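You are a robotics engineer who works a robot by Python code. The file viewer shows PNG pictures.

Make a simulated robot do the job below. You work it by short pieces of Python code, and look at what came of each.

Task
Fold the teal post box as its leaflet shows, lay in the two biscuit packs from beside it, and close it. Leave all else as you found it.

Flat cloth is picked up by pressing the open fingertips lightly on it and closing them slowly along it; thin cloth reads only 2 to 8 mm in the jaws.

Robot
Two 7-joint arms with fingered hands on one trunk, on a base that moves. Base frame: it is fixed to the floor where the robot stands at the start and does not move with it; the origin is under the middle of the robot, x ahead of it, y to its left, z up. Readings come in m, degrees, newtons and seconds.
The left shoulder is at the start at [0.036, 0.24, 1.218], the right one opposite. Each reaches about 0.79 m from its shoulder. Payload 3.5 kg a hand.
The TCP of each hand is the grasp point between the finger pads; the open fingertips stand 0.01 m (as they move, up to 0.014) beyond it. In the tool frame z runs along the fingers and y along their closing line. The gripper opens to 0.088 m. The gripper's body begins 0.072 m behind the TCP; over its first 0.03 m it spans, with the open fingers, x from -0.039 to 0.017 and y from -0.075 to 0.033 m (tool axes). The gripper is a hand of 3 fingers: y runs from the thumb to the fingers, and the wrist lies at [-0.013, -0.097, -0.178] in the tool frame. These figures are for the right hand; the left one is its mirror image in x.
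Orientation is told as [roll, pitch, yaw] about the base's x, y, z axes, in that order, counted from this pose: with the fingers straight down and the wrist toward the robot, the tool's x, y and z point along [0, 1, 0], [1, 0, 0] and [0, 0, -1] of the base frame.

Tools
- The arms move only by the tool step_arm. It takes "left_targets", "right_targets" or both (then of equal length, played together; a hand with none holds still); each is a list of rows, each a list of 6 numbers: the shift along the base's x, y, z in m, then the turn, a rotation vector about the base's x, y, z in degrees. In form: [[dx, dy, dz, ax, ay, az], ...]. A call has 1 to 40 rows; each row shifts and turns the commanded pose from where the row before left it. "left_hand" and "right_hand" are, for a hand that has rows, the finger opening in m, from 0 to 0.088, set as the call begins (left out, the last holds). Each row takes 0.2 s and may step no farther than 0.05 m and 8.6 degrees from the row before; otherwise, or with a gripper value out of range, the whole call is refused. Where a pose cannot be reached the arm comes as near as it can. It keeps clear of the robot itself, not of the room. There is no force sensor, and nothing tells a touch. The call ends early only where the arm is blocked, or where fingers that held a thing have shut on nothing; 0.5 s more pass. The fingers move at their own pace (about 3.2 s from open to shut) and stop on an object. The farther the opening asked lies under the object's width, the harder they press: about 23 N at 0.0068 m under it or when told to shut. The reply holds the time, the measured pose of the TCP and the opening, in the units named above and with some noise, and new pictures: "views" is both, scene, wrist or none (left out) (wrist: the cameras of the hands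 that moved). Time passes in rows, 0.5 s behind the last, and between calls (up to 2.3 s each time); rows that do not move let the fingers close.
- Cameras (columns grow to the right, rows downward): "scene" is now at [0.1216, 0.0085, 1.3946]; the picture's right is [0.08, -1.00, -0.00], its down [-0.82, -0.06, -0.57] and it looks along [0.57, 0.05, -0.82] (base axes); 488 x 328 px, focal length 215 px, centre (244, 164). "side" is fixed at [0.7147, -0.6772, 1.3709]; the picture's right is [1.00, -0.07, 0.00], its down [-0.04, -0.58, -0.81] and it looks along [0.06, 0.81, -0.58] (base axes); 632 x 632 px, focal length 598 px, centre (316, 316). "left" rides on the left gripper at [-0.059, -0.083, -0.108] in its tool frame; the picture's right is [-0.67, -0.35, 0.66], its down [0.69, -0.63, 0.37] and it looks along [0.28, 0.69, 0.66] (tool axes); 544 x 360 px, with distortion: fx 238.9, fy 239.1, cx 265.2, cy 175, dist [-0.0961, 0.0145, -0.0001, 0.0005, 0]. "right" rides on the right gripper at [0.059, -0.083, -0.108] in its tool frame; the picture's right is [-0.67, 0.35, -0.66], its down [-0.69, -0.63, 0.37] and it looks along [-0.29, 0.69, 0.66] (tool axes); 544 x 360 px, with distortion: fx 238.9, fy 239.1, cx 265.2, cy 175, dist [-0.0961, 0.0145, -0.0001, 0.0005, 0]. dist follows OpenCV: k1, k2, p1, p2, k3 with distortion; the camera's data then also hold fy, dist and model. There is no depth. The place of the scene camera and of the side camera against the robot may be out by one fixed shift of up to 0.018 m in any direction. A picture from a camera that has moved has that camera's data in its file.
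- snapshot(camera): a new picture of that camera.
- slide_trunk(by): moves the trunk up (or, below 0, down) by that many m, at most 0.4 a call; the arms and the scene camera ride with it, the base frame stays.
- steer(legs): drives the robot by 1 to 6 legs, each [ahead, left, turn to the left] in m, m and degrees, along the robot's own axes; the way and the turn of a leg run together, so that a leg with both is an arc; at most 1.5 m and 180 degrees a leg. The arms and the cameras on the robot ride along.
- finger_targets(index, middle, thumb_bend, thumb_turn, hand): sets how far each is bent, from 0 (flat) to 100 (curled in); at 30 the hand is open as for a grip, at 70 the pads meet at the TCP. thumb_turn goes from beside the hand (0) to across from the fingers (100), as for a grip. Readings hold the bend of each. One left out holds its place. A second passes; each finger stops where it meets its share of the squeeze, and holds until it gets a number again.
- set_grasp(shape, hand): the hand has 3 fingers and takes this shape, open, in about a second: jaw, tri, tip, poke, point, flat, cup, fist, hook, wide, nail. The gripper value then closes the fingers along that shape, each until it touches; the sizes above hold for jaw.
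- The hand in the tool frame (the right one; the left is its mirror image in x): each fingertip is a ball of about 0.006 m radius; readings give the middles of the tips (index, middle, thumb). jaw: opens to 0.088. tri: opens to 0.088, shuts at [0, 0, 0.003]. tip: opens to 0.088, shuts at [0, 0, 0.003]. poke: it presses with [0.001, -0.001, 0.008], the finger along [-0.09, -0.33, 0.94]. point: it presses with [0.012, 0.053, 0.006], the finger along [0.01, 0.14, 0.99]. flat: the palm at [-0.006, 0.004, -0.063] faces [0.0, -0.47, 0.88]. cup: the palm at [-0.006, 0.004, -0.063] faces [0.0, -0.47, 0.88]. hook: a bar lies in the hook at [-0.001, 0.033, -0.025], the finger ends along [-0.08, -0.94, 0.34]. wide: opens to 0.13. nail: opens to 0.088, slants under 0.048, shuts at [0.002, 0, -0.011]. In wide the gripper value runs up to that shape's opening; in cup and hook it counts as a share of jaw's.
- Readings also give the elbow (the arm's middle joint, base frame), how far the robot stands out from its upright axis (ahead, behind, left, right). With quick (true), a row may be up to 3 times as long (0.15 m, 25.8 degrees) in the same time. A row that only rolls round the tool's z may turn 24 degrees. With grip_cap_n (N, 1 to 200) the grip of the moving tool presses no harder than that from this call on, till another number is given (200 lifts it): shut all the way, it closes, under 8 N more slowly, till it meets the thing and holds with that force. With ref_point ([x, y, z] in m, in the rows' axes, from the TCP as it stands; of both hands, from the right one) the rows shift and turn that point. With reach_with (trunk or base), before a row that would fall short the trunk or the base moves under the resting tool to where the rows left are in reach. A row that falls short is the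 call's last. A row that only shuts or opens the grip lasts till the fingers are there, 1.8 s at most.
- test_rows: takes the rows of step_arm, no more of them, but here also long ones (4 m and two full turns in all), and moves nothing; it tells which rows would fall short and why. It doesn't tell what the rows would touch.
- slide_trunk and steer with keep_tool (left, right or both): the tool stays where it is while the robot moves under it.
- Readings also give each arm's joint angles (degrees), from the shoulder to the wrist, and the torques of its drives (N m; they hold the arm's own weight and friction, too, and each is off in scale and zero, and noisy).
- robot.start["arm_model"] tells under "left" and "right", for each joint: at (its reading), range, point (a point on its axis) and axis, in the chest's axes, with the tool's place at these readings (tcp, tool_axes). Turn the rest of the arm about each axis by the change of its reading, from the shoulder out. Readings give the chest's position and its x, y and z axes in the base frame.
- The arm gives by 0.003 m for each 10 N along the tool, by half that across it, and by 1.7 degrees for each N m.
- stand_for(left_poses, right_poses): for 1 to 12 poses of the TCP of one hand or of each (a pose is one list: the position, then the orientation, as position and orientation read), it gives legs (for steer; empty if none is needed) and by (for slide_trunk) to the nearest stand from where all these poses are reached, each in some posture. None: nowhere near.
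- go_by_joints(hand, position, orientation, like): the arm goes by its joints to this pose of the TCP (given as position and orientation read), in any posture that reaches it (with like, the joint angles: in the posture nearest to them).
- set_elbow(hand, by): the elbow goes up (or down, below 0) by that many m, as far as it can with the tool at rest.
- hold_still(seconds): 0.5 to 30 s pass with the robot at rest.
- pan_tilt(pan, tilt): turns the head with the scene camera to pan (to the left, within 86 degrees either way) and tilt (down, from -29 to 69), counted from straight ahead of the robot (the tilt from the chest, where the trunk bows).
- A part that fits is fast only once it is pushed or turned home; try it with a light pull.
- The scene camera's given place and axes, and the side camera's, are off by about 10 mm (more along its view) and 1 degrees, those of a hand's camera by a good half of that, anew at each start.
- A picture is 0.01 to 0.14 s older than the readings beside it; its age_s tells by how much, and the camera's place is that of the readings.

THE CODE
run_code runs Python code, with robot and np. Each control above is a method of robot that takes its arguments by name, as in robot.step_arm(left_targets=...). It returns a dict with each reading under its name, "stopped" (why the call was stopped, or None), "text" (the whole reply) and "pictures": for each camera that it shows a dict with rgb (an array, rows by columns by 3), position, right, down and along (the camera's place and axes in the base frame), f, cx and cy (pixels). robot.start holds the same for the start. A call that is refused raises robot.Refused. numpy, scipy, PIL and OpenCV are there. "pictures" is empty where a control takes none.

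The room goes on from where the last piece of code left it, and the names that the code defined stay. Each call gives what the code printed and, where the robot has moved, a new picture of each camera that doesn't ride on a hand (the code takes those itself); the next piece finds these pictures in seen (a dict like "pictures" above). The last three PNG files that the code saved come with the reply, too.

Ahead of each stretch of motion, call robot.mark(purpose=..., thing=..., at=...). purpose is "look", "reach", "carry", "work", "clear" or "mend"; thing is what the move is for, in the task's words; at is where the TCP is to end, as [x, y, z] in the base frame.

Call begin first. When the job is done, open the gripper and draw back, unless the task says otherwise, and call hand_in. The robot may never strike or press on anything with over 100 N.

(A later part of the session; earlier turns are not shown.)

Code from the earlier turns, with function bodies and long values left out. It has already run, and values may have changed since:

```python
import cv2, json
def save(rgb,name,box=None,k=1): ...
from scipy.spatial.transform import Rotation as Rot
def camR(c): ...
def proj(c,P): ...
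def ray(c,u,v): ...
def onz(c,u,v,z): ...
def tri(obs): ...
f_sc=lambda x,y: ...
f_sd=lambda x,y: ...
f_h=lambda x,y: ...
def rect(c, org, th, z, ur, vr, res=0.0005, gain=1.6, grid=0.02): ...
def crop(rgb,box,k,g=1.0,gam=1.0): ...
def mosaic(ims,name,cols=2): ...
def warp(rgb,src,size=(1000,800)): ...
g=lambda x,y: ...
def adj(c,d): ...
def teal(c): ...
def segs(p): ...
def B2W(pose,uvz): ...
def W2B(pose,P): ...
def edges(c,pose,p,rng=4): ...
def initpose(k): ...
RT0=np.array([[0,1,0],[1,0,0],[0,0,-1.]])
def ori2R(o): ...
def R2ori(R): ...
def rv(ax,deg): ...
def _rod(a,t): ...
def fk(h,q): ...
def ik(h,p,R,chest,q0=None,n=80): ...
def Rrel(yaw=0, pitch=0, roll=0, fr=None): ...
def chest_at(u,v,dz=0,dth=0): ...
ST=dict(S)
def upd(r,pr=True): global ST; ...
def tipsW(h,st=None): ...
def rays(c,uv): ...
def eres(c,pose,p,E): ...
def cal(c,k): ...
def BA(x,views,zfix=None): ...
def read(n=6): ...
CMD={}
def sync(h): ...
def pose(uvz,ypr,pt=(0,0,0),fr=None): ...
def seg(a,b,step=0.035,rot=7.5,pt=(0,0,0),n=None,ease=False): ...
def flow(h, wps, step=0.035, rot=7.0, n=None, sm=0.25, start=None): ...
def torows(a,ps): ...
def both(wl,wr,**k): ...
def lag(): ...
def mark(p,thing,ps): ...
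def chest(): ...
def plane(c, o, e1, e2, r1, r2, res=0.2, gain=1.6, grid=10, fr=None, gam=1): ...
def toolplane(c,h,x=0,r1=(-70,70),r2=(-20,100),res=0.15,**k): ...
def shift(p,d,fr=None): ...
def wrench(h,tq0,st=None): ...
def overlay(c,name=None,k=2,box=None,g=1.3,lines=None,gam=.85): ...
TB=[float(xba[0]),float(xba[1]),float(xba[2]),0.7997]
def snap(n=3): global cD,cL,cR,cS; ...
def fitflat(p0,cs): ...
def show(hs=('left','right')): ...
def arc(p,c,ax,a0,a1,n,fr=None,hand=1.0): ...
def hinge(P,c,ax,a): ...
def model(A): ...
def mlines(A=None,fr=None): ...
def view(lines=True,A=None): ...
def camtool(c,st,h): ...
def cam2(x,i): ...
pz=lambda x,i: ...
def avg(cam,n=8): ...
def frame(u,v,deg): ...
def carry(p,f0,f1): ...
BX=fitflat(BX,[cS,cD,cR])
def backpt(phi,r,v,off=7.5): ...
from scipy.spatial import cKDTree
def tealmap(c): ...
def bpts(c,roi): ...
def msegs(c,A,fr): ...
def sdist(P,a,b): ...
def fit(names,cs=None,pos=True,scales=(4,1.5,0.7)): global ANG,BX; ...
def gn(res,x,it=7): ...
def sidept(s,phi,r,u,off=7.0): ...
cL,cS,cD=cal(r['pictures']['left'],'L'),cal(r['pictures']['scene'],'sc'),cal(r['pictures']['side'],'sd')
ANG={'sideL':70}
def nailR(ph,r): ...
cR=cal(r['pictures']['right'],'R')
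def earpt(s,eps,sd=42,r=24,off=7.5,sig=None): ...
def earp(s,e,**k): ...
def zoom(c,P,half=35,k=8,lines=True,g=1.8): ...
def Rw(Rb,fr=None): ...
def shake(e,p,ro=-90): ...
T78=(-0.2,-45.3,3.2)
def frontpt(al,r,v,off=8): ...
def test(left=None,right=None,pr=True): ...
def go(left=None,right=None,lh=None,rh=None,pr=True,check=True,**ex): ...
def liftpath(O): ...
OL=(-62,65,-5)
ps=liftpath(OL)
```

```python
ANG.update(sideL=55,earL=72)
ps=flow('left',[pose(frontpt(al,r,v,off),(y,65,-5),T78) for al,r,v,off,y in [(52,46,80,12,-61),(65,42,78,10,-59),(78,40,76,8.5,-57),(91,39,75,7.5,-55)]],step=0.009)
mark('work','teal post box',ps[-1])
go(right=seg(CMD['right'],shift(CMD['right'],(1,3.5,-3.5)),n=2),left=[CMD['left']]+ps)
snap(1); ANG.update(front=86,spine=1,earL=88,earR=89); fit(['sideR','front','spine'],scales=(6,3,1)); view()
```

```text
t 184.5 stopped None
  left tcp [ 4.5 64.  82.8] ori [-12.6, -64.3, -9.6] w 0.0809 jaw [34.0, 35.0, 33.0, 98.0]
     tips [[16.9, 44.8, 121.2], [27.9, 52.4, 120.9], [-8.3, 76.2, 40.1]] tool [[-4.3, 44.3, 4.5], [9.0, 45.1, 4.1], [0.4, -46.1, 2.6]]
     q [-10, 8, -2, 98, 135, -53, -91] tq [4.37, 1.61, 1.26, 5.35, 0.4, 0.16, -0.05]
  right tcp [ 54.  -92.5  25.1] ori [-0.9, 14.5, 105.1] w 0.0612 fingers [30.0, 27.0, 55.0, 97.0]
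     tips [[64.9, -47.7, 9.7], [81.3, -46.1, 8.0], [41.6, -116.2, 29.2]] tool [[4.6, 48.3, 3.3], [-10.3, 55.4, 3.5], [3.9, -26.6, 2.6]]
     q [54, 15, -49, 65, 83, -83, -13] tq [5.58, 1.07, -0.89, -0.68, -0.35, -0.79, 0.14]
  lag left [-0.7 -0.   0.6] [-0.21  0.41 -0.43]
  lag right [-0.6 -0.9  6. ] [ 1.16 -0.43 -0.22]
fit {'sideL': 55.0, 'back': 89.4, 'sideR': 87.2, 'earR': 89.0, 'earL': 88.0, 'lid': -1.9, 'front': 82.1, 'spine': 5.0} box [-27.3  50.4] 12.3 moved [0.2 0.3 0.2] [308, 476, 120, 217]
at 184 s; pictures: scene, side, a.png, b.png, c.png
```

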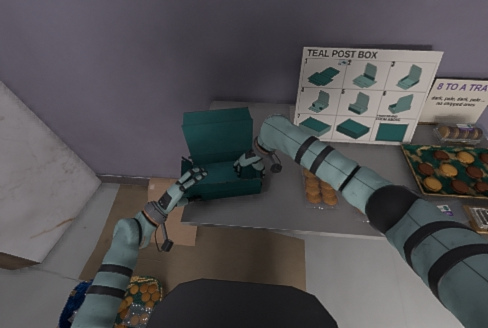

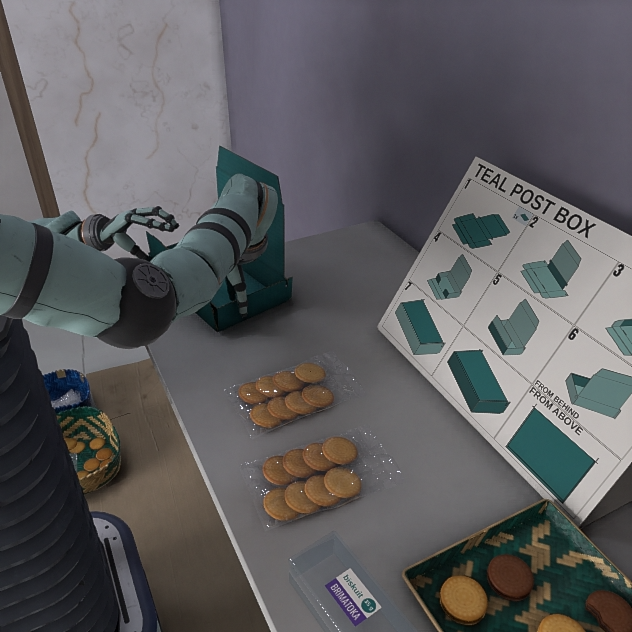

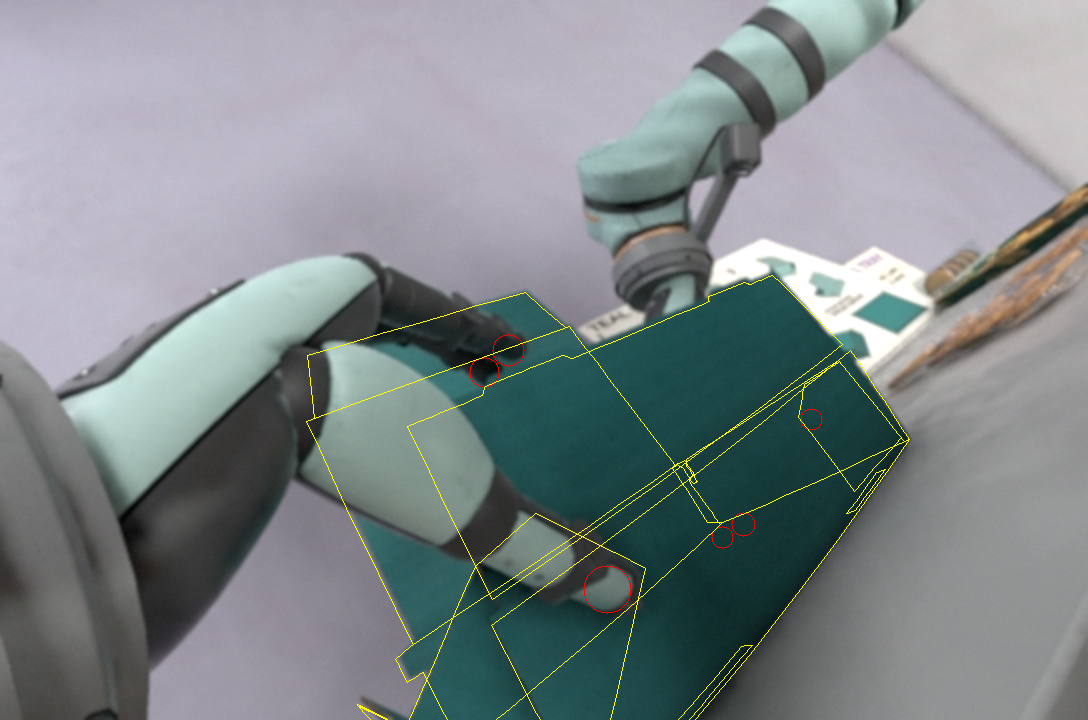

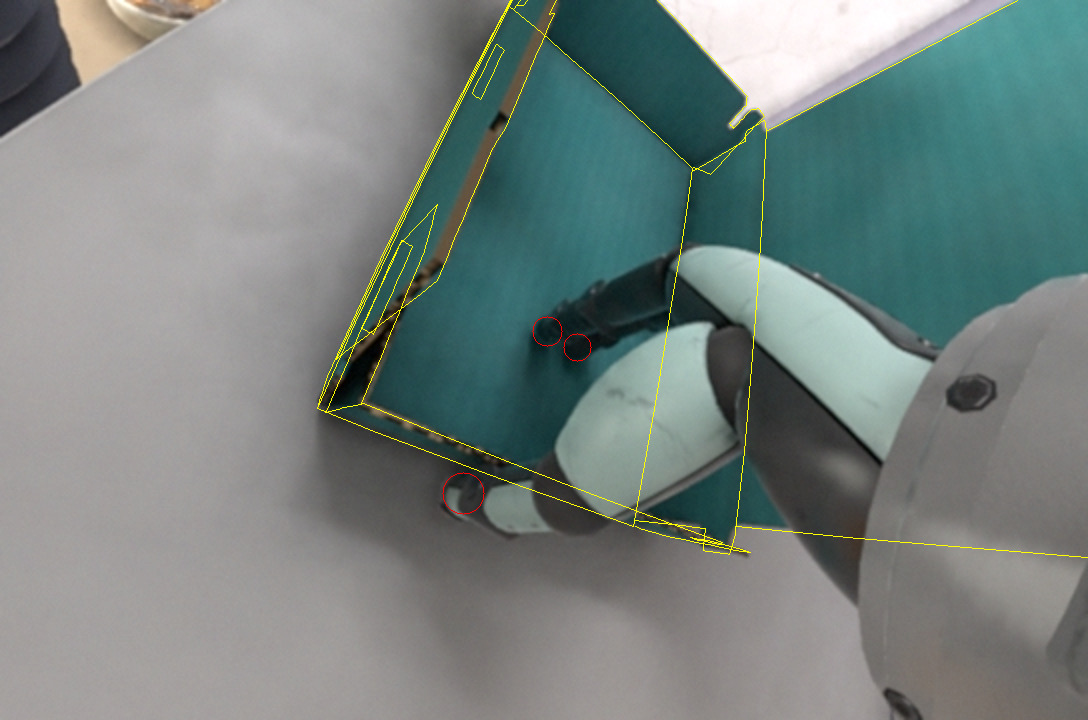

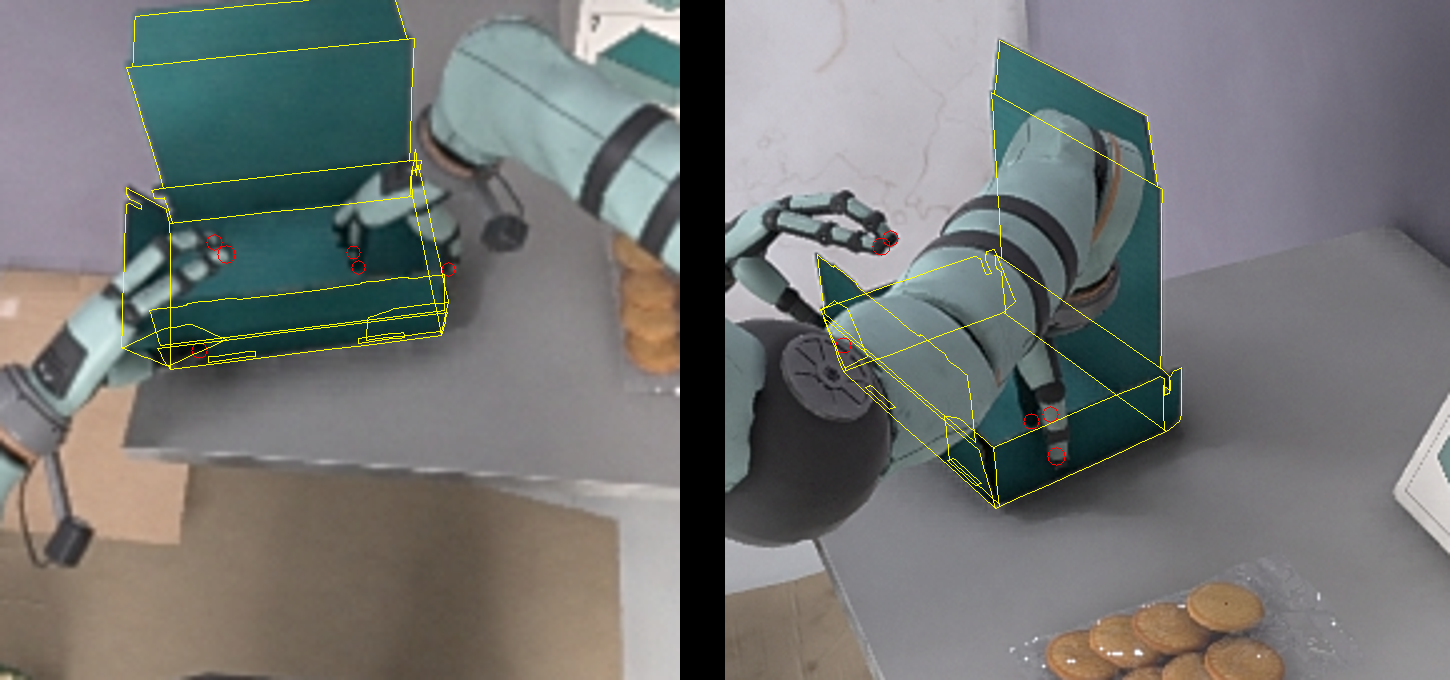

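```python
from matplotlib.path import Path as MPath
```

```text
Traceback (most recent call last):
  File "code65", line 2, in <module>
    from matplotlib.path import Path as MPath
ModuleNotFoundError: No module named 'matplotlib'
at 184 s; pictures: none, as the robot has not moved
```

```python
def handmodel(h,t=45):
    I=[(14,14,-66),(10,24.6+.4*t,-25-.2*t),(6,8+.84*t,-9),(5,t,3)]; M=[(-12,20,-64),(-12,31+.45*t,-26-.15*t),(-10,16+.78*t,-8),(-9,t,3)]
    T=[(10,-32,-75),(8,-(.35*t+22),-42),(3,-(.8*t+9),-15),(0,-t,2)]
    parts={'idx':(I,[9,8,7,6]),'mid':(M,[9,8,7,6]),'thb':(T,[14,10,8,6.5]),'palm':([(8,12,-72),(4,-45,-102),(-14,-45,-102),(-12,16,-70)],[12,14,14,12]),
           'flg':([(-13,-60,-135),(-13,-97,-178)],[40,46]),'cam':([(20,-60,-120),(63,-92,-117)],[10,22])}
    out={}
    for k,(P,r) in parts.items():
        X=np.c_[np.array(P,float),r]; X=np.concatenate([np.linspace(a,b,7) for a,b in zip(X[:-1],X[1:])])
        if h=='left': X[:,0]*=-1
        out[k]=X
    return out
def cloud(A=None,skip=()):
    out={}
    for k,P in model(A or ANG).items():
        if k.startswith('slot') or k in skip: continue
        c=P.mean(0); V=np.linalg.svd(P-c)[2][:2]; q=((P-c)@V.T).astype(np.float32)
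        G=np.array([(x,y) for x in np.arange(q[:,0].min(),q[:,0].max(),4) for y in np.arange(q[:,1].min(),q[:,1].max(),4) if cv2.pointPolygonTest(q,(float(x),float(y)),False)>=0])
        out[k]=np.concatenate([c+G@V]+[np.linspace(a,b,int(np.linalg.norm(b-a)/2)+2) for a,b in zip(P[:-1],P[1:])])
    return out
def handpts(h,p,t): return {k:np.c_[W2B(BX,p[0]+X[:,:3]/1000@p[1].T),X[:,3]] for k,X in handmodel(h,t).items()}
def clear(h,ps,t=45,A=None,lim=6,other=None,to=40):
    Cs=None
    for i,p in enumerate(ps):
        if Cs is None or isinstance(A,list): Cs={k:cKDTree(v) for k,v in cloud(A[i] if isinstance(A,list) else A).items()}
        H=handpts(h,p,t[i] if np.ndim(t) else t); o=[]
        oh='left' if h=='right' else 'right'; O=handpts(oh,other[min(i,len(other)-1)] if other else CMD[oh],to)
        for k,X in H.items():
            for n,T in Cs.items():
                d=T.query(X[:,:3])[0]-X[:,3]-1; j=d.argmin()
                if d[j]<lim: o.append('%s[%d]-%s %.0f'%(k,j,n,d[j]))
            for n,Y in O.items():
                d=(np.linalg.norm(X[:,None,:3]-Y[None,:,:3],axis=2)-X[:,3:]-Y[:,3]).min()
                if d<lim+12: o.append('%s-OTHER%s %.0f'%(k,n,d))
            if (X[:,2]-X[:,3]).min()<3: o.append('%s-z %.0f'%(k,(X[:,2]-X[:,3]).min()))
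        print(i,'idx',H['idx'][-1,:3].round().astype(int),'thb',H['thb'][-1,:3].round().astype(int),o)
W=[pose((-9,86,38),(-35,60,-25),T78),pose((-9,92,37),(5,40,-45),T78),pose((-9,93,36),(25,14,-45),T78),pose((-9,93,36),(32,-4,-40),T78)]
ps=flow('left',W,rot=7.5); test(left=ps); clear('left',ps)
```

```text
17 rows: every row is in reach
0 idx [ 21  50 121] thb [-8 78 40] ['thb[20]-earL 1', 'thb[20]-front -5', 'thb[16]-inner 3']
1 idx [ 25  56 119] thb [-9 80 39] ['thb[20]-earL 2', 'thb[20]-front -4', 'thb[16]-inner 4']
2 idx [ 31  64 117] thb [-9 82 39] ['thb[20]-earL 3', 'thb[20]-front -3', 'thb[16]-inner 5']
3 idx [ 37  72 115] thb [-10  84  39] ['thb[20]-earL 3', 'thb[20]-front -3', 'thb[16]-inner 5']
4 idx [ 42  81 112] thb [-10  86  39] ['thb[20]-earL 3', 'thb[20]-front -3', 'thb[16]-inner 5']
5 idx [ 47  90 108] thb [-10  88  38] ['thb[20]-earL 4', 'thb[20]-front -3', 'thb[16]-inner 6']
6 idx [ 50  99 103] thb [-11  89  38] ['thb[20]-earL 4', 'thb[20]-front -2']
7 idx [ 52 109  98] thb [-12  90  37] ['thb[20]-earL 5', 'thb[20]-front -1']
8 idx [ 54 118  92] thb [-11  91  37] ['thb[20]-earL 5', 'thb[20]-front -2']
9 idx [ 56 128  87] thb [-11  92  37] ['thb[20]-earL 4', 'thb[20]-front -2', 'thb[16]-inner 6']
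10 idx [ 57 135  80] thb [-10  93  37] ['thb[20]-earL 3', 'thb[20]-front -3', 'thb[16]-inner 5']
11 idx [ 61 138  71] thb [-10  93  37] ['thb[20]-earL 4', 'thb[20]-front -3', 'thb[15]-inner 4']
12 idx [ 64 140  61] thb [-10  94  37] ['thb[20]-earL 3', 'thb[20]-front -3', 'thb[15]-inner 3']
13 idx [ 66 140  53] thb [-10  94  37] ['thb[20]-earL 3', 'thb[20]-front -3', 'thb[13]-inner 1']
14 idx [ 68 138  46] thb [-10  94  37] ['idx[20]-sideL 1', 'thb[20]-earL 3', 'thb[20]-front -3', 'thb[12]-inner -0']
15 idx [ 70 136  40] thb [-9 94 37] ['idx[20]-sideL -3', 'thb[20]-earL 3', 'thb[20]-front -3', 'thb[12]-inner -2']
16 idx [ 71 134  34] thb [-9 94 37] ['idx[18]-sideL -3', 'thb[20]-earL 3', 'thb[15]-front -4', 'thb[12]-inner -3']
at 184 s; pictures: scene, side
```

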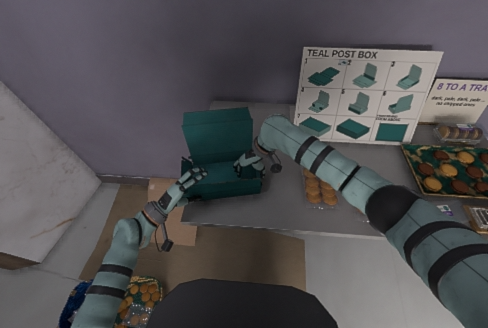

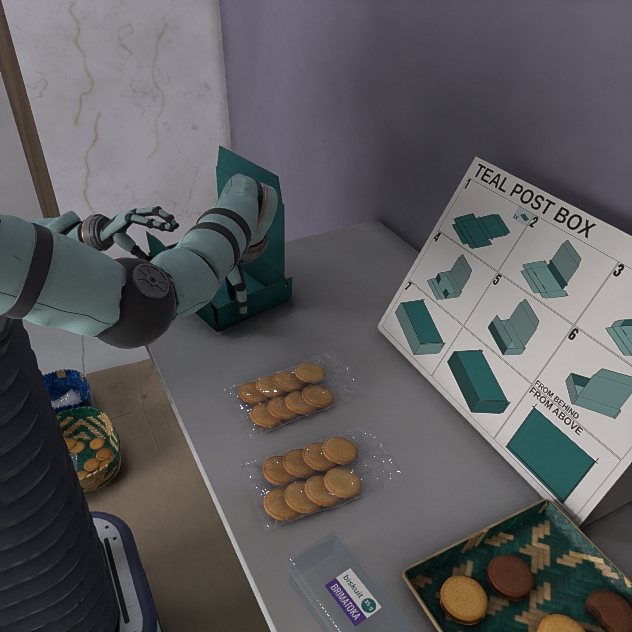

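```python
import inspect
show()
print(ANG, BX)
snap(3); view()
```

```text
t 184.5 stopped None
  left tcp [ 4.4 63.8 82.8] ori [-12.6, -64.3, -9.6] w 0.0809 jaw [34.0, 35.0, 33.0, 98.0]
     tips [[16.8, 44.5, 121.2], [27.8, 52.0, 120.9], [-8.3, 75.9, 40.1]] tool [[-4.3, 44.3, 4.5], [9.0, 45.1, 4.1], [0.4, -46.1, 2.6]]
     q [-10, 8, -2, 98, 135, -53, -91] tq [4.37, 1.61, 1.26, 5.35, 0.4, 0.16, -0.05]
  right tcp [ 53.6 -92.9  25.1] ori [-0.9, 14.5, 105.1] w 0.0612 fingers [30.0, 27.0, 55.0, 97.0]
     tips [[64.6, -48.1, 9.7], [81.0, -46.6, 8.0], [41.1, -116.5, 29.2]] tool [[4.6, 48.3, 3.3], [-10.3, 55.4, 3.5], [3.9, -26.6, 2.6]]
     q [54, 15, -49, 65, 83, -83, -13] tq [5.58, 1.07, -0.89, -0.68, -0.35, -0.79, 0.14]
{'sideL': 55.0, 'back': 89.4, 'sideR': 87.2, 'earR': 89.0, 'earL': 88.0, 'lid': -1.9, 'front': 82.1, 'spine': 5.0} [0.5494268768955309, 0.17308567316110912, 0.6036258773272839, 0.7997]
at 184 s; pictures: a.png, b.png, c.png
```

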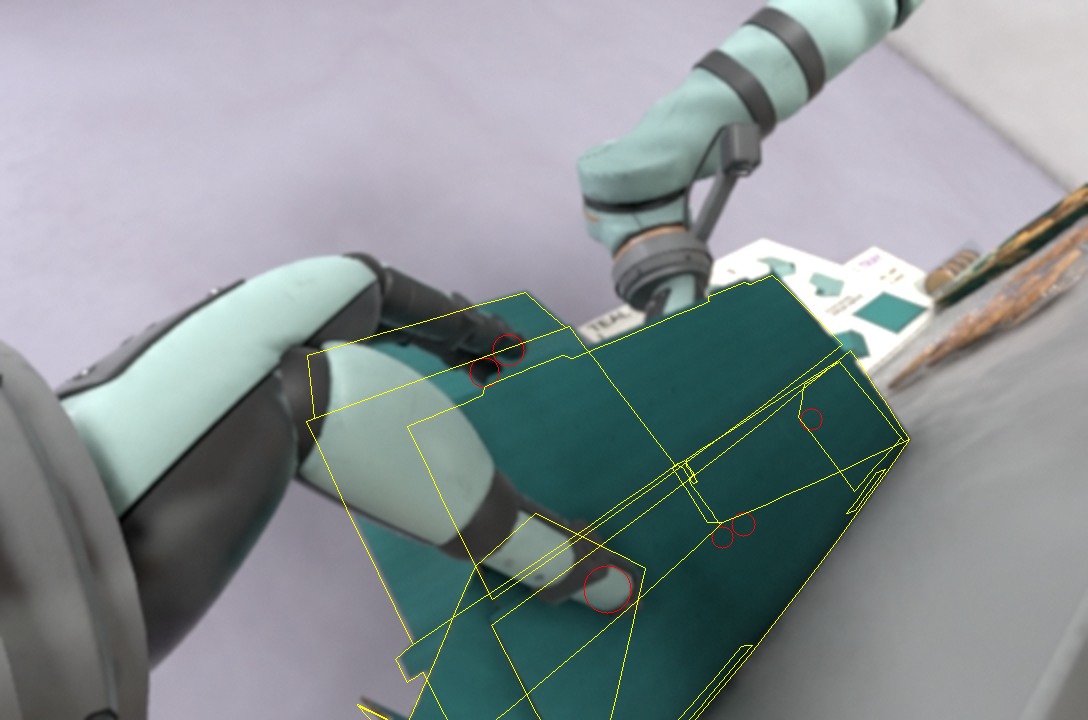

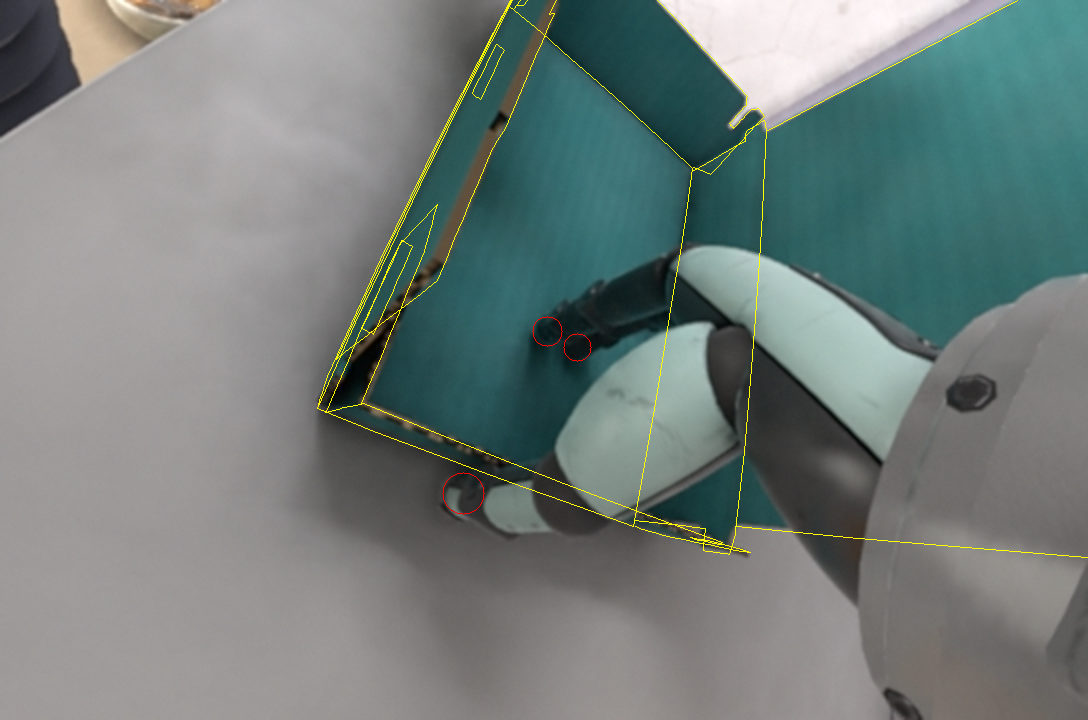

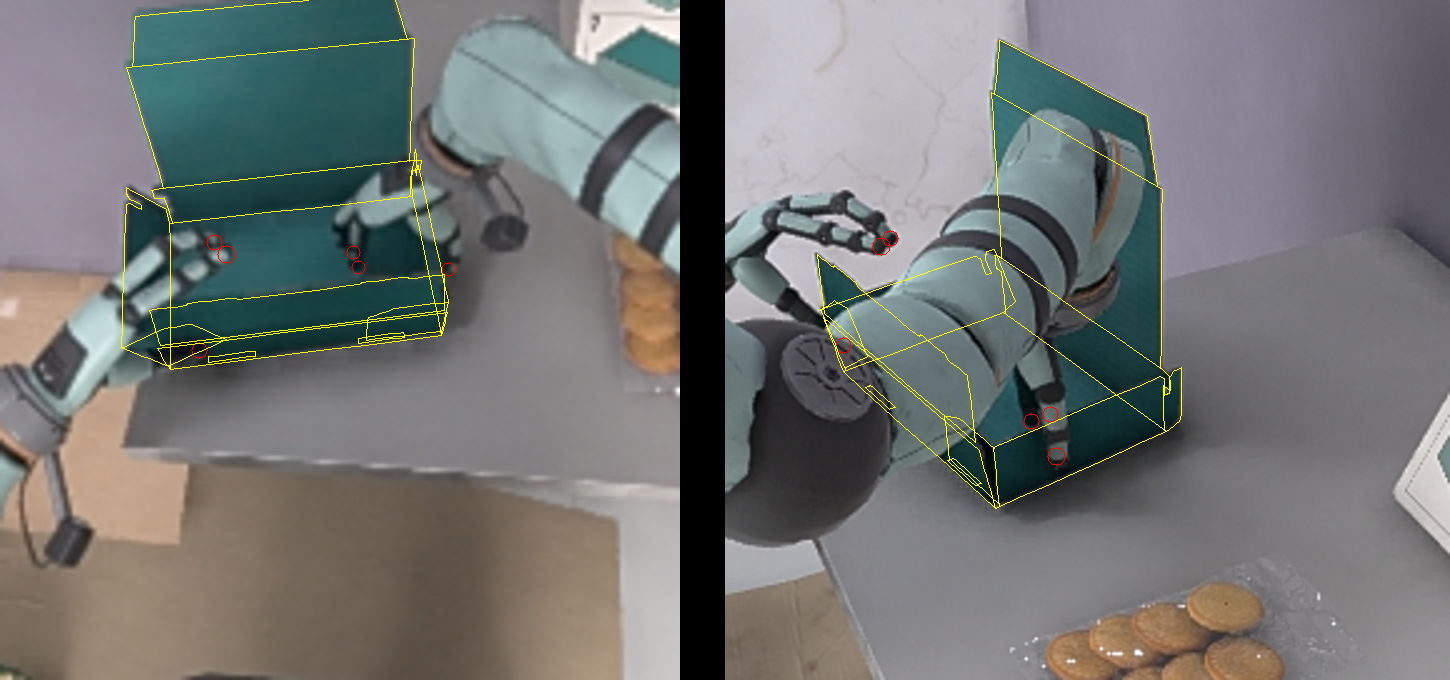

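```python
def tpts(w):
    t=(w*1000+12.6)/2
    return np.array([0,-t,3.0]),np.array([9,t-0.3,3.5]),np.array([-4.6,t-0.6,3.8])
def tri3(a,z):
    a=np.array(a,float); a/=np.linalg.norm(a); z=np.array(z,float); z-=a*(a@z); z/=np.linalg.norm(z); return np.c_[np.cross(a,z),a,z]
def pose2(th,fu,fz,zh,w,k=1,sgn=-1,pr=False):
    # left hand: thumb tip at th, finger tip k (1 middle, 2 index, 3 mean) at (fu,?,fz)
    T=tpts(w); F=T[k] if k<3 else (T[1]+T[2])/2; d=F-T[0]; S=np.linalg.norm(d); th=np.array(th,float)
    dv=sgn*np.sqrt(max(S*S-(fu-th[0])**2-(fz-th[2])**2,0)); a=np.array([fu-th[0],dv,fz-th[2]])
    Rb=tri3(a,zh)@tri3(d,[0,0,1]).T
    if pr: print('mid',(th+Rb@(T[1]-T[0])).round(),'idx',(th+Rb@(T[2]-T[0])).round(),'z',Rb[:,2].round(2))
    return pose(tuple(th),rv([0,0,1],np.degrees(BX[2]))@Rb,tuple(T[0]))
w=0.078
W=[pose2((-8,77,40),-20,122,(0.62,-0.65,-0.3),w,pr=True),
   pose2((-8,86,38),-28,88,(0.7,-0.45,-0.5),w,pr=True),
   pose2((-9,97,33),-11,54,(0.7,-0.2,-0.65),w,pr=True)]
P=flow('left',W,rot=6.5); print(len(P)); clear('left',P,lim=5); test(left=P)
W2=[pose2((-18,118,27),-10,54,(0.7,-0.25,-0.65),w,pr=True),pose2((-12,138,22),-10,54,(0.68,-0.3,-0.65),w,pr=True),pose2((12,138,22),-10,54,(0.6,-0.4,-0.65),w,pr=True)]
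P2=flow('left',W2,step=0.012,rot=5,start=P[-1]); print(len(P2)); clear('left',P2,lim=5); test(left=P+P2)
```

```text
mid [-20.  40. 122.] idx [-30.  33. 116.] z [ 0.64 -0.73 -0.23]
mid [-28.  13.  88.] idx [-36.  10.  78.] z [ 0.71 -0.53 -0.47]
mid [-11.   9.  54.] idx [-20.   8.  44.] z [ 0.72 -0.18 -0.67]
17
0 idx [ 11  44 122] thb [-8 76 40] ['thb[20]-earL 1', 'thb[20]-front -5', 'thb[16]-inner 4']
1 idx [  5  42 122] thb [-8 76 39] ['thb[20]-earL 1', 'thb[20]-front -5', 'thb[16]-inner 5']
2 idx [ -1  40 121] thb [-8 77 39] ['thb[20]-earL 1', 'thb[20]-front -4']
3 idx [ -9  39 120] thb [-8 77 39] ['thb[20]-earL 1', 'thb[20]-front -4', 'cam-z 0']
4 idx [-17  37 119] thb [-8 77 39] ['thb[20]-earL 1', 'thb[20]-front -4', 'flg-z 3', 'cam-z -9']
5 idx [-25  35 117] thb [-8 77 40] ['thb[20]-earL 1', 'thb[20]-front -4', 'flg-z -1', 'cam-z -17']
6 idx [-31  32 114] thb [-9 78 40] ['thb[20]-earL 2', 'thb[20]-front -5', 'flg-z 1', 'cam-z -22']
7 idx [-33  26 107] thb [-8 81 39] ['thb[20]-earL 2', 'thb[20]-front -4', 'cam-z -18']
8 idx [-34  22 100] thb [-8 83 38] ['thb[20]-earL 2', 'thb[20]-front -4', 'cam-z -13']
9 idx [-35  17  92] thb [-8 84 38] ['thb[20]-earL 2', 'thb[20]-front -4', 'cam-z -7']
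10 idx [-37  13  84] thb [-9 86 38] ['thb[20]-earL 2', 'thb[20]-front -4', 'cam-z -1']
11 idx [-36  10  77] thb [-9 87 38] ['thb[20]-earL 2', 'thb[20]-front -4']
12 idx [-33   9  69] thb [-9 90 37] ['thb[20]-earL 2', 'thb[20]-front -4']
13 idx [-29   8  62] thb [-9 92 36] ['thb[20]-earL 3', 'thb[20]-front -3']
14 idx [-26   8  55] thb [-9 94 35] ['mid[20]-inner 3', 'thb[20]-earL 3', 'thb[20]-front -3']
15 idx [-23   8  49] thb [-10  96  34] ['mid[20]-inner -0', 'thb[20]-earL 3', 'thb[20]-front -3']
16 idx [-21   8  44] thb [-10  97  34] ['mid[20]-front -0', 'mid[20]-inner -3', 'thb[20]-earL 3', 'thb[20]-front -2']
17 rows: every row is in reach
mid [-10.  32.  54.] idx [-19.  30.  44.] z [ 0.7  -0.16 -0.69]
mid [-10.  53.  54.] idx [-20.  51.  45.] z [ 0.69 -0.25 -0.68]
mid [-10.  56.  54.] idx [-20.  57.  44.] z [ 0.61 -0.43 -0.66]
9
0 idx [-21  14  44] thb [-12 103  32] ['mid[20]-front -1', 'mid[20]-inner -3', 'thb[20]-front 0']
1 idx [-21  22  45] thb [-16 111  30] ['mid[20]-front -1', 'mid[20]-inner -4']
2 idx [-20  32  45] thb [-18 120  27] ['mid[20]-front -1', 'mid[20]-inner -4']
3 idx [-20  43  45] thb [-15 130  25] ['mid[20]-front -1', 'mid[20]-inner -4']
4 idx [-20  51  45] thb [-11 138  23] ['mid[20]-front -1', 'mid[20]-inner -4']
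5 idx [-21  53  45] thb [ -4 138  23] ['mid[20]-front -1', 'mid[20]-inner -4']
6 idx [-21  54  45] thb [  2 138  23] ['mid[20]-front -1', 'mid[20]-inner -4']
7 idx [-20  55  45] thb [  7 138  23] ['mid[20]-front -1', 'mid[20]-inner -4']
8 idx [-20  57  45] thb [ 11 138  23] ['mid[20]-front -1', 'mid[20]-inner -4']
26 rows: every row is in reach
at 184 s; pictures: scene, side
```

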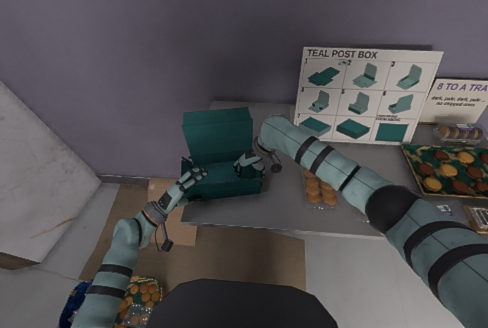

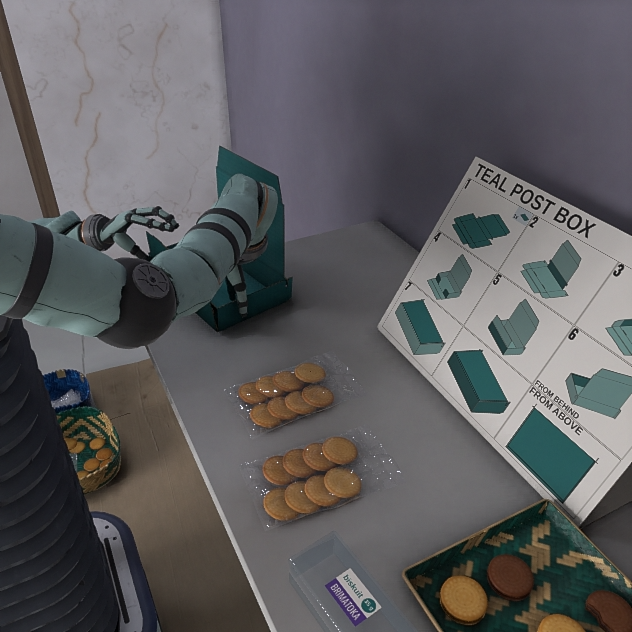

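```python
A2=dict(ANG,front=88,spine=-1.5)
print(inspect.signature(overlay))
mosaic([overlay(cR,None,7,(145,120,245,220),2.2,None),overlay(cR,None,7,(145,120,245,220),2.2,mlines(A2))],'a.png')
mosaic([overlay(cL,None,6,(345,125,465,245),2.0,mlines()),overlay(cL,None,6,(345,125,465,245),2.0,mlines(A2))],'b.png')
mosaic([overlay(cD,None,7,(170,240,270,345),2.0,None),overlay(cD,None,7,(170,240,270,345),2.0,mlines(A2))],'c.png')
```

```text
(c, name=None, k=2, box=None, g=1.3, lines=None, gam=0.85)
at 184 s; pictures: a.png, b.png, c.png
```

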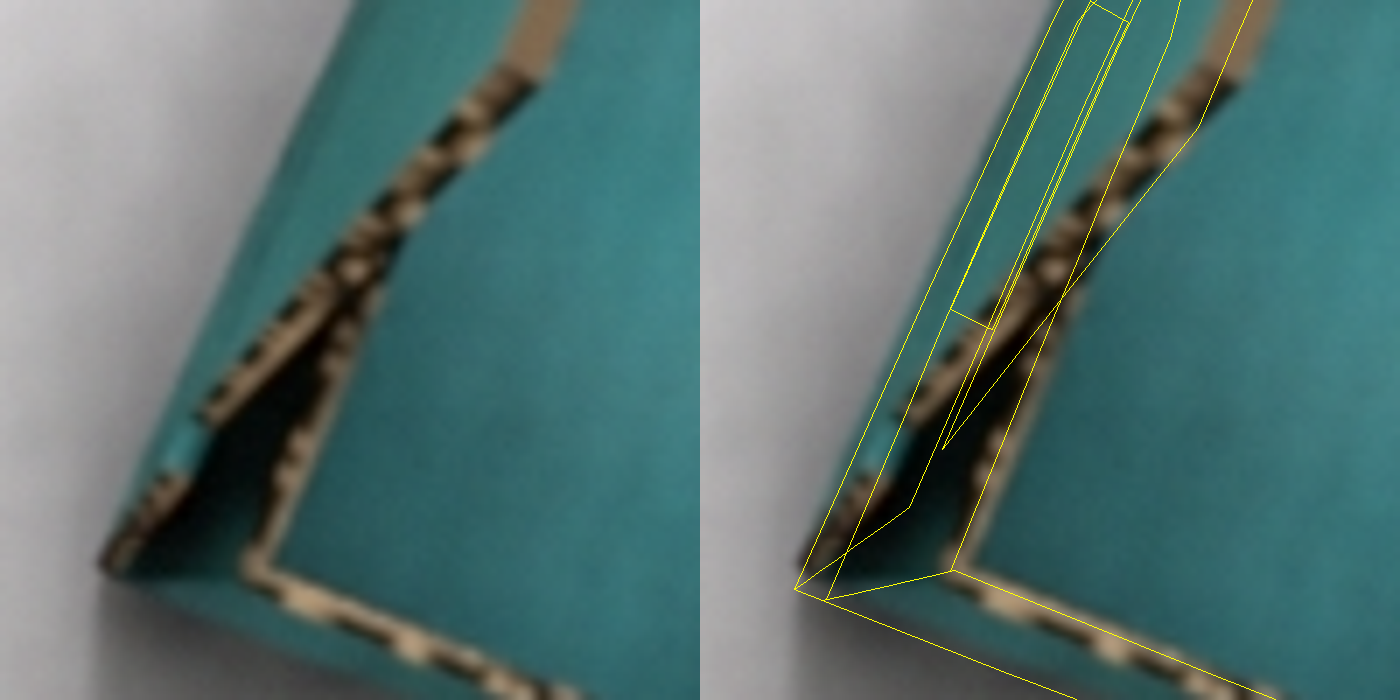

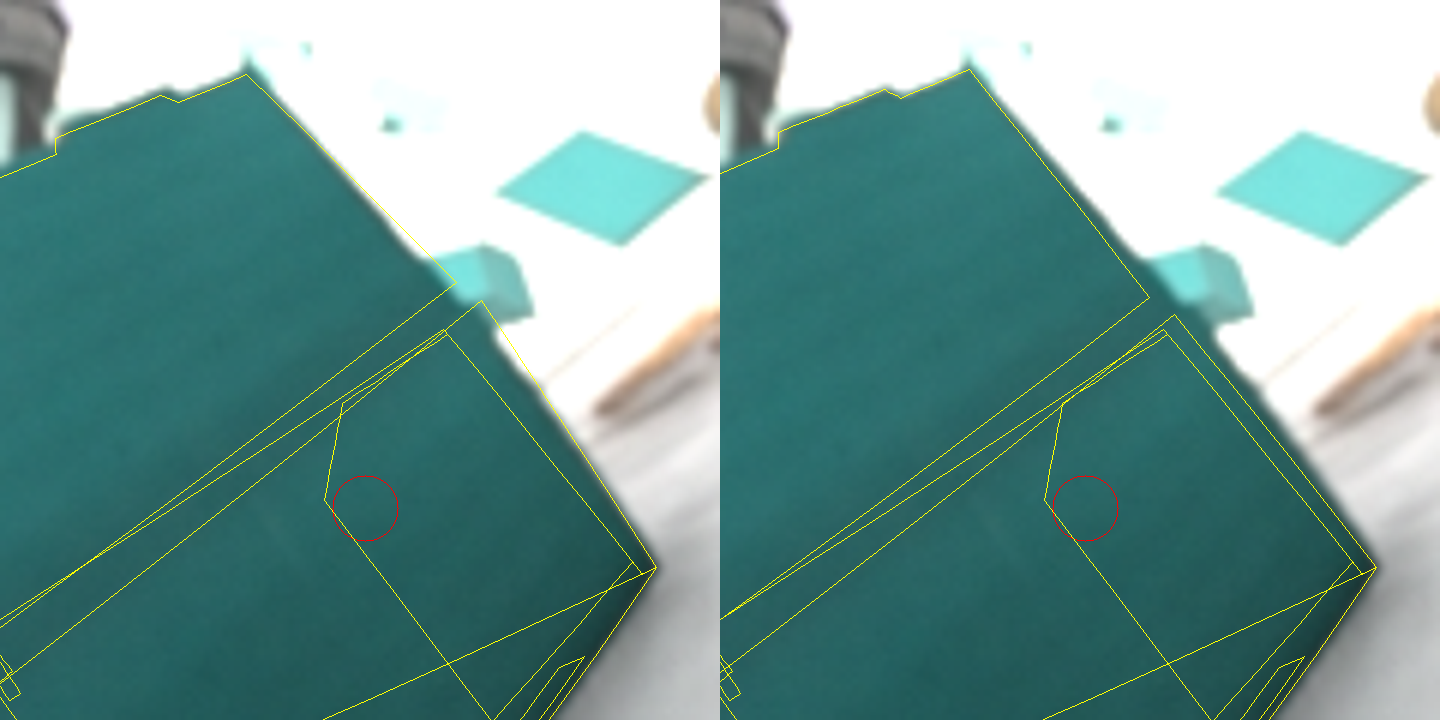

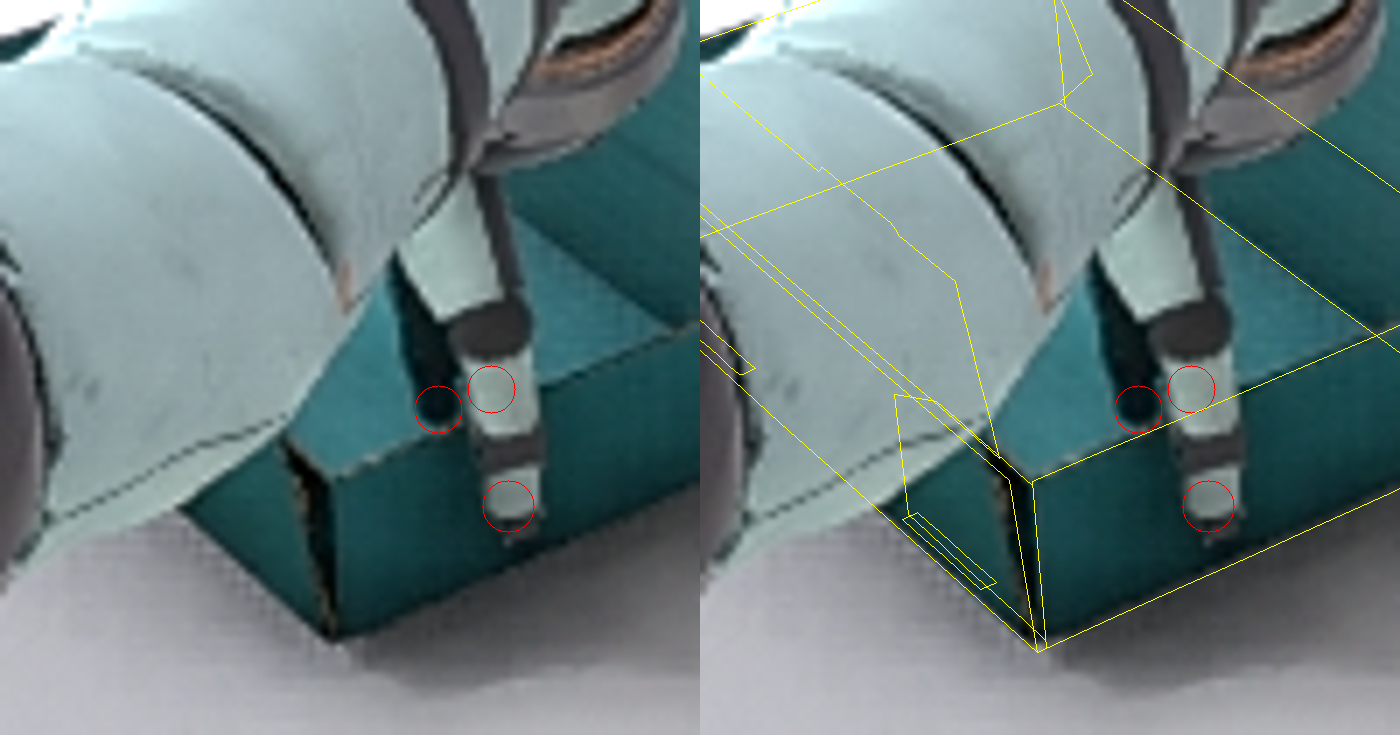

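```python
ANG.update(front=84.5,spine=2.5)
def tabclear(h,ps,t=45):
    o=[]
    for p in ps:
        H=handpts(h,p,t); X=np.concatenate([H[k] for k in ('flg','cam','palm')]); T=W2B(TB,B2W(BX,X[:,:3]))
        d=np.linalg.norm(np.maximum(np.c_[-117-T[:,0],T[:,1]-173.5,T[:,2]],0),axis=1)-X[:,3]; o.append(int(d.min()))
    print('table',o)
w=0.078
W=[pose2((-8,77,40),-20,122,(0.6,-0.65,-0.36),w),pose2((-8,86,38),-26,88,(0.68,-0.45,-0.55),w),pose2((-8.5,97,33),-9.5,51,(0.66,-0.2,-0.7),w)]
P=flow('left',W,rot=7)
W2=[pose2((-16,118,27),-9.5,51,(0.66,-0.25,-0.7),w),pose2((-11,139,21),-9.5,51,(0.62,-0.35,-0.68),w),pose2((14,139,21),-9.5,51,(0.55,-0.48,-0.66),w)]
P2=flow('left',W2,step=0.013,rot=5,start=P[-1])
ph=[55,62,69,76]
P3=[pose2(sidept(1,a,38,14),-9.5,51,(0.55,-0.46,-0.68),w,pr=True) for a in ph]
PP=P+P2+P3; print(len(PP)); tabclear('left',PP)
clear('left',PP[-8:],A=[ANG]*4+[dict(ANG,sideL=a) for a in ph],lim=6)
mark('mend','left side wall of the teal post box',PP[-1]); go(left=PP)
snap(3); ANG['sideL']=76; view()
```

```text
mid [-10.  48.  51.] idx [-19.  50.  42.] z [ 0.59 -0.37 -0.72]
mid [-10.  44.  51.] idx [-19.  46.  42.] z [ 0.6  -0.34 -0.73]
mid [-10.  39.  51.] idx [-19.  42.  42.] z [ 0.61 -0.32 -0.73]
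mid [-10.  35.  51.] idx [-19.  37.  42.] z [ 0.61 -0.3  -0.73]
29
table [57, 55, 53, 48, 43, 39, 40, 43, 46, 50, 54, 61, 66, 71, 76, 77, 77, 76, 76, 75, 74, 73, 72, 71, 71, 75, 77, 78, 79]
0 idx [-21  54  43] thb [ -2 139  22] ['mid[20]-front -2', 'mid[20]-inner -2']
1 idx [-20  55  42] thb [  4 139  22] ['mid[20]-front -2', 'mid[20]-inner -2']
2 idx [-20  57  42] thb [  9 139  22] ['mid[20]-front -2', 'mid[20]-inner -2']
3 idx [-20  58  42] thb [ 13 139  22] ['mid[20]-front -2', 'mid[20]-inner -2']
4 idx [-20  50  42] thb [ 13 133  29] ['mid[20]-front -2', 'mid[20]-inner -2', 'thb[15]-sideL -2', 'thb[15]-earL -2']
5 idx [-20  46  42] thb [ 13 129  32] ['mid[20]-front -2', 'mid[20]-inner -2', 'thb[15]-sideL -1', 'thb[15]-earL -1']
6 idx [-20  42  42] thb [ 13 125  35] ['mid[20]-front -2', 'mid[20]-inner -2', 'thb[19]-sideL -1', 'thb[15]-earL -0']
7 idx [-20  37  42] thb [ 13 121  37] ['mid[20]-front -2', 'mid[20]-inner -2', 'thb[19]-sideL -0', 'thb[15]-earL 1']
t 190.7 stopped None
  left tcp [-4.9 79.4 44. ] ori [42.9, -6.1, -75.1] w 0.0787 jaw [33.0, 36.0, 34.0, 98.0]
     tips [[-20.0, 37.4, 42.5], [-11.4, 36.2, 52.6], [12.4, 121.7, 37.5]] tool [[-4.3, 44.3, 4.5], [8.9, 43.6, 2.8], [0.4, -46.1, 2.6]]
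     q [-2, 30, -15, 114, 81, -60, -81] tq [6.0, 3.25, 3.01, 5.0, 0.41, 0.65, -0.02]
  lag left [-1.8 -0.4  1.2] [-0.2  -0.13  0.01]
  lag right [ 1.8 -0.2  6. ] [ 1.25 -0.45 -0.22]
at 191 s; pictures: scene, side, a.png, b.png, c.png
```

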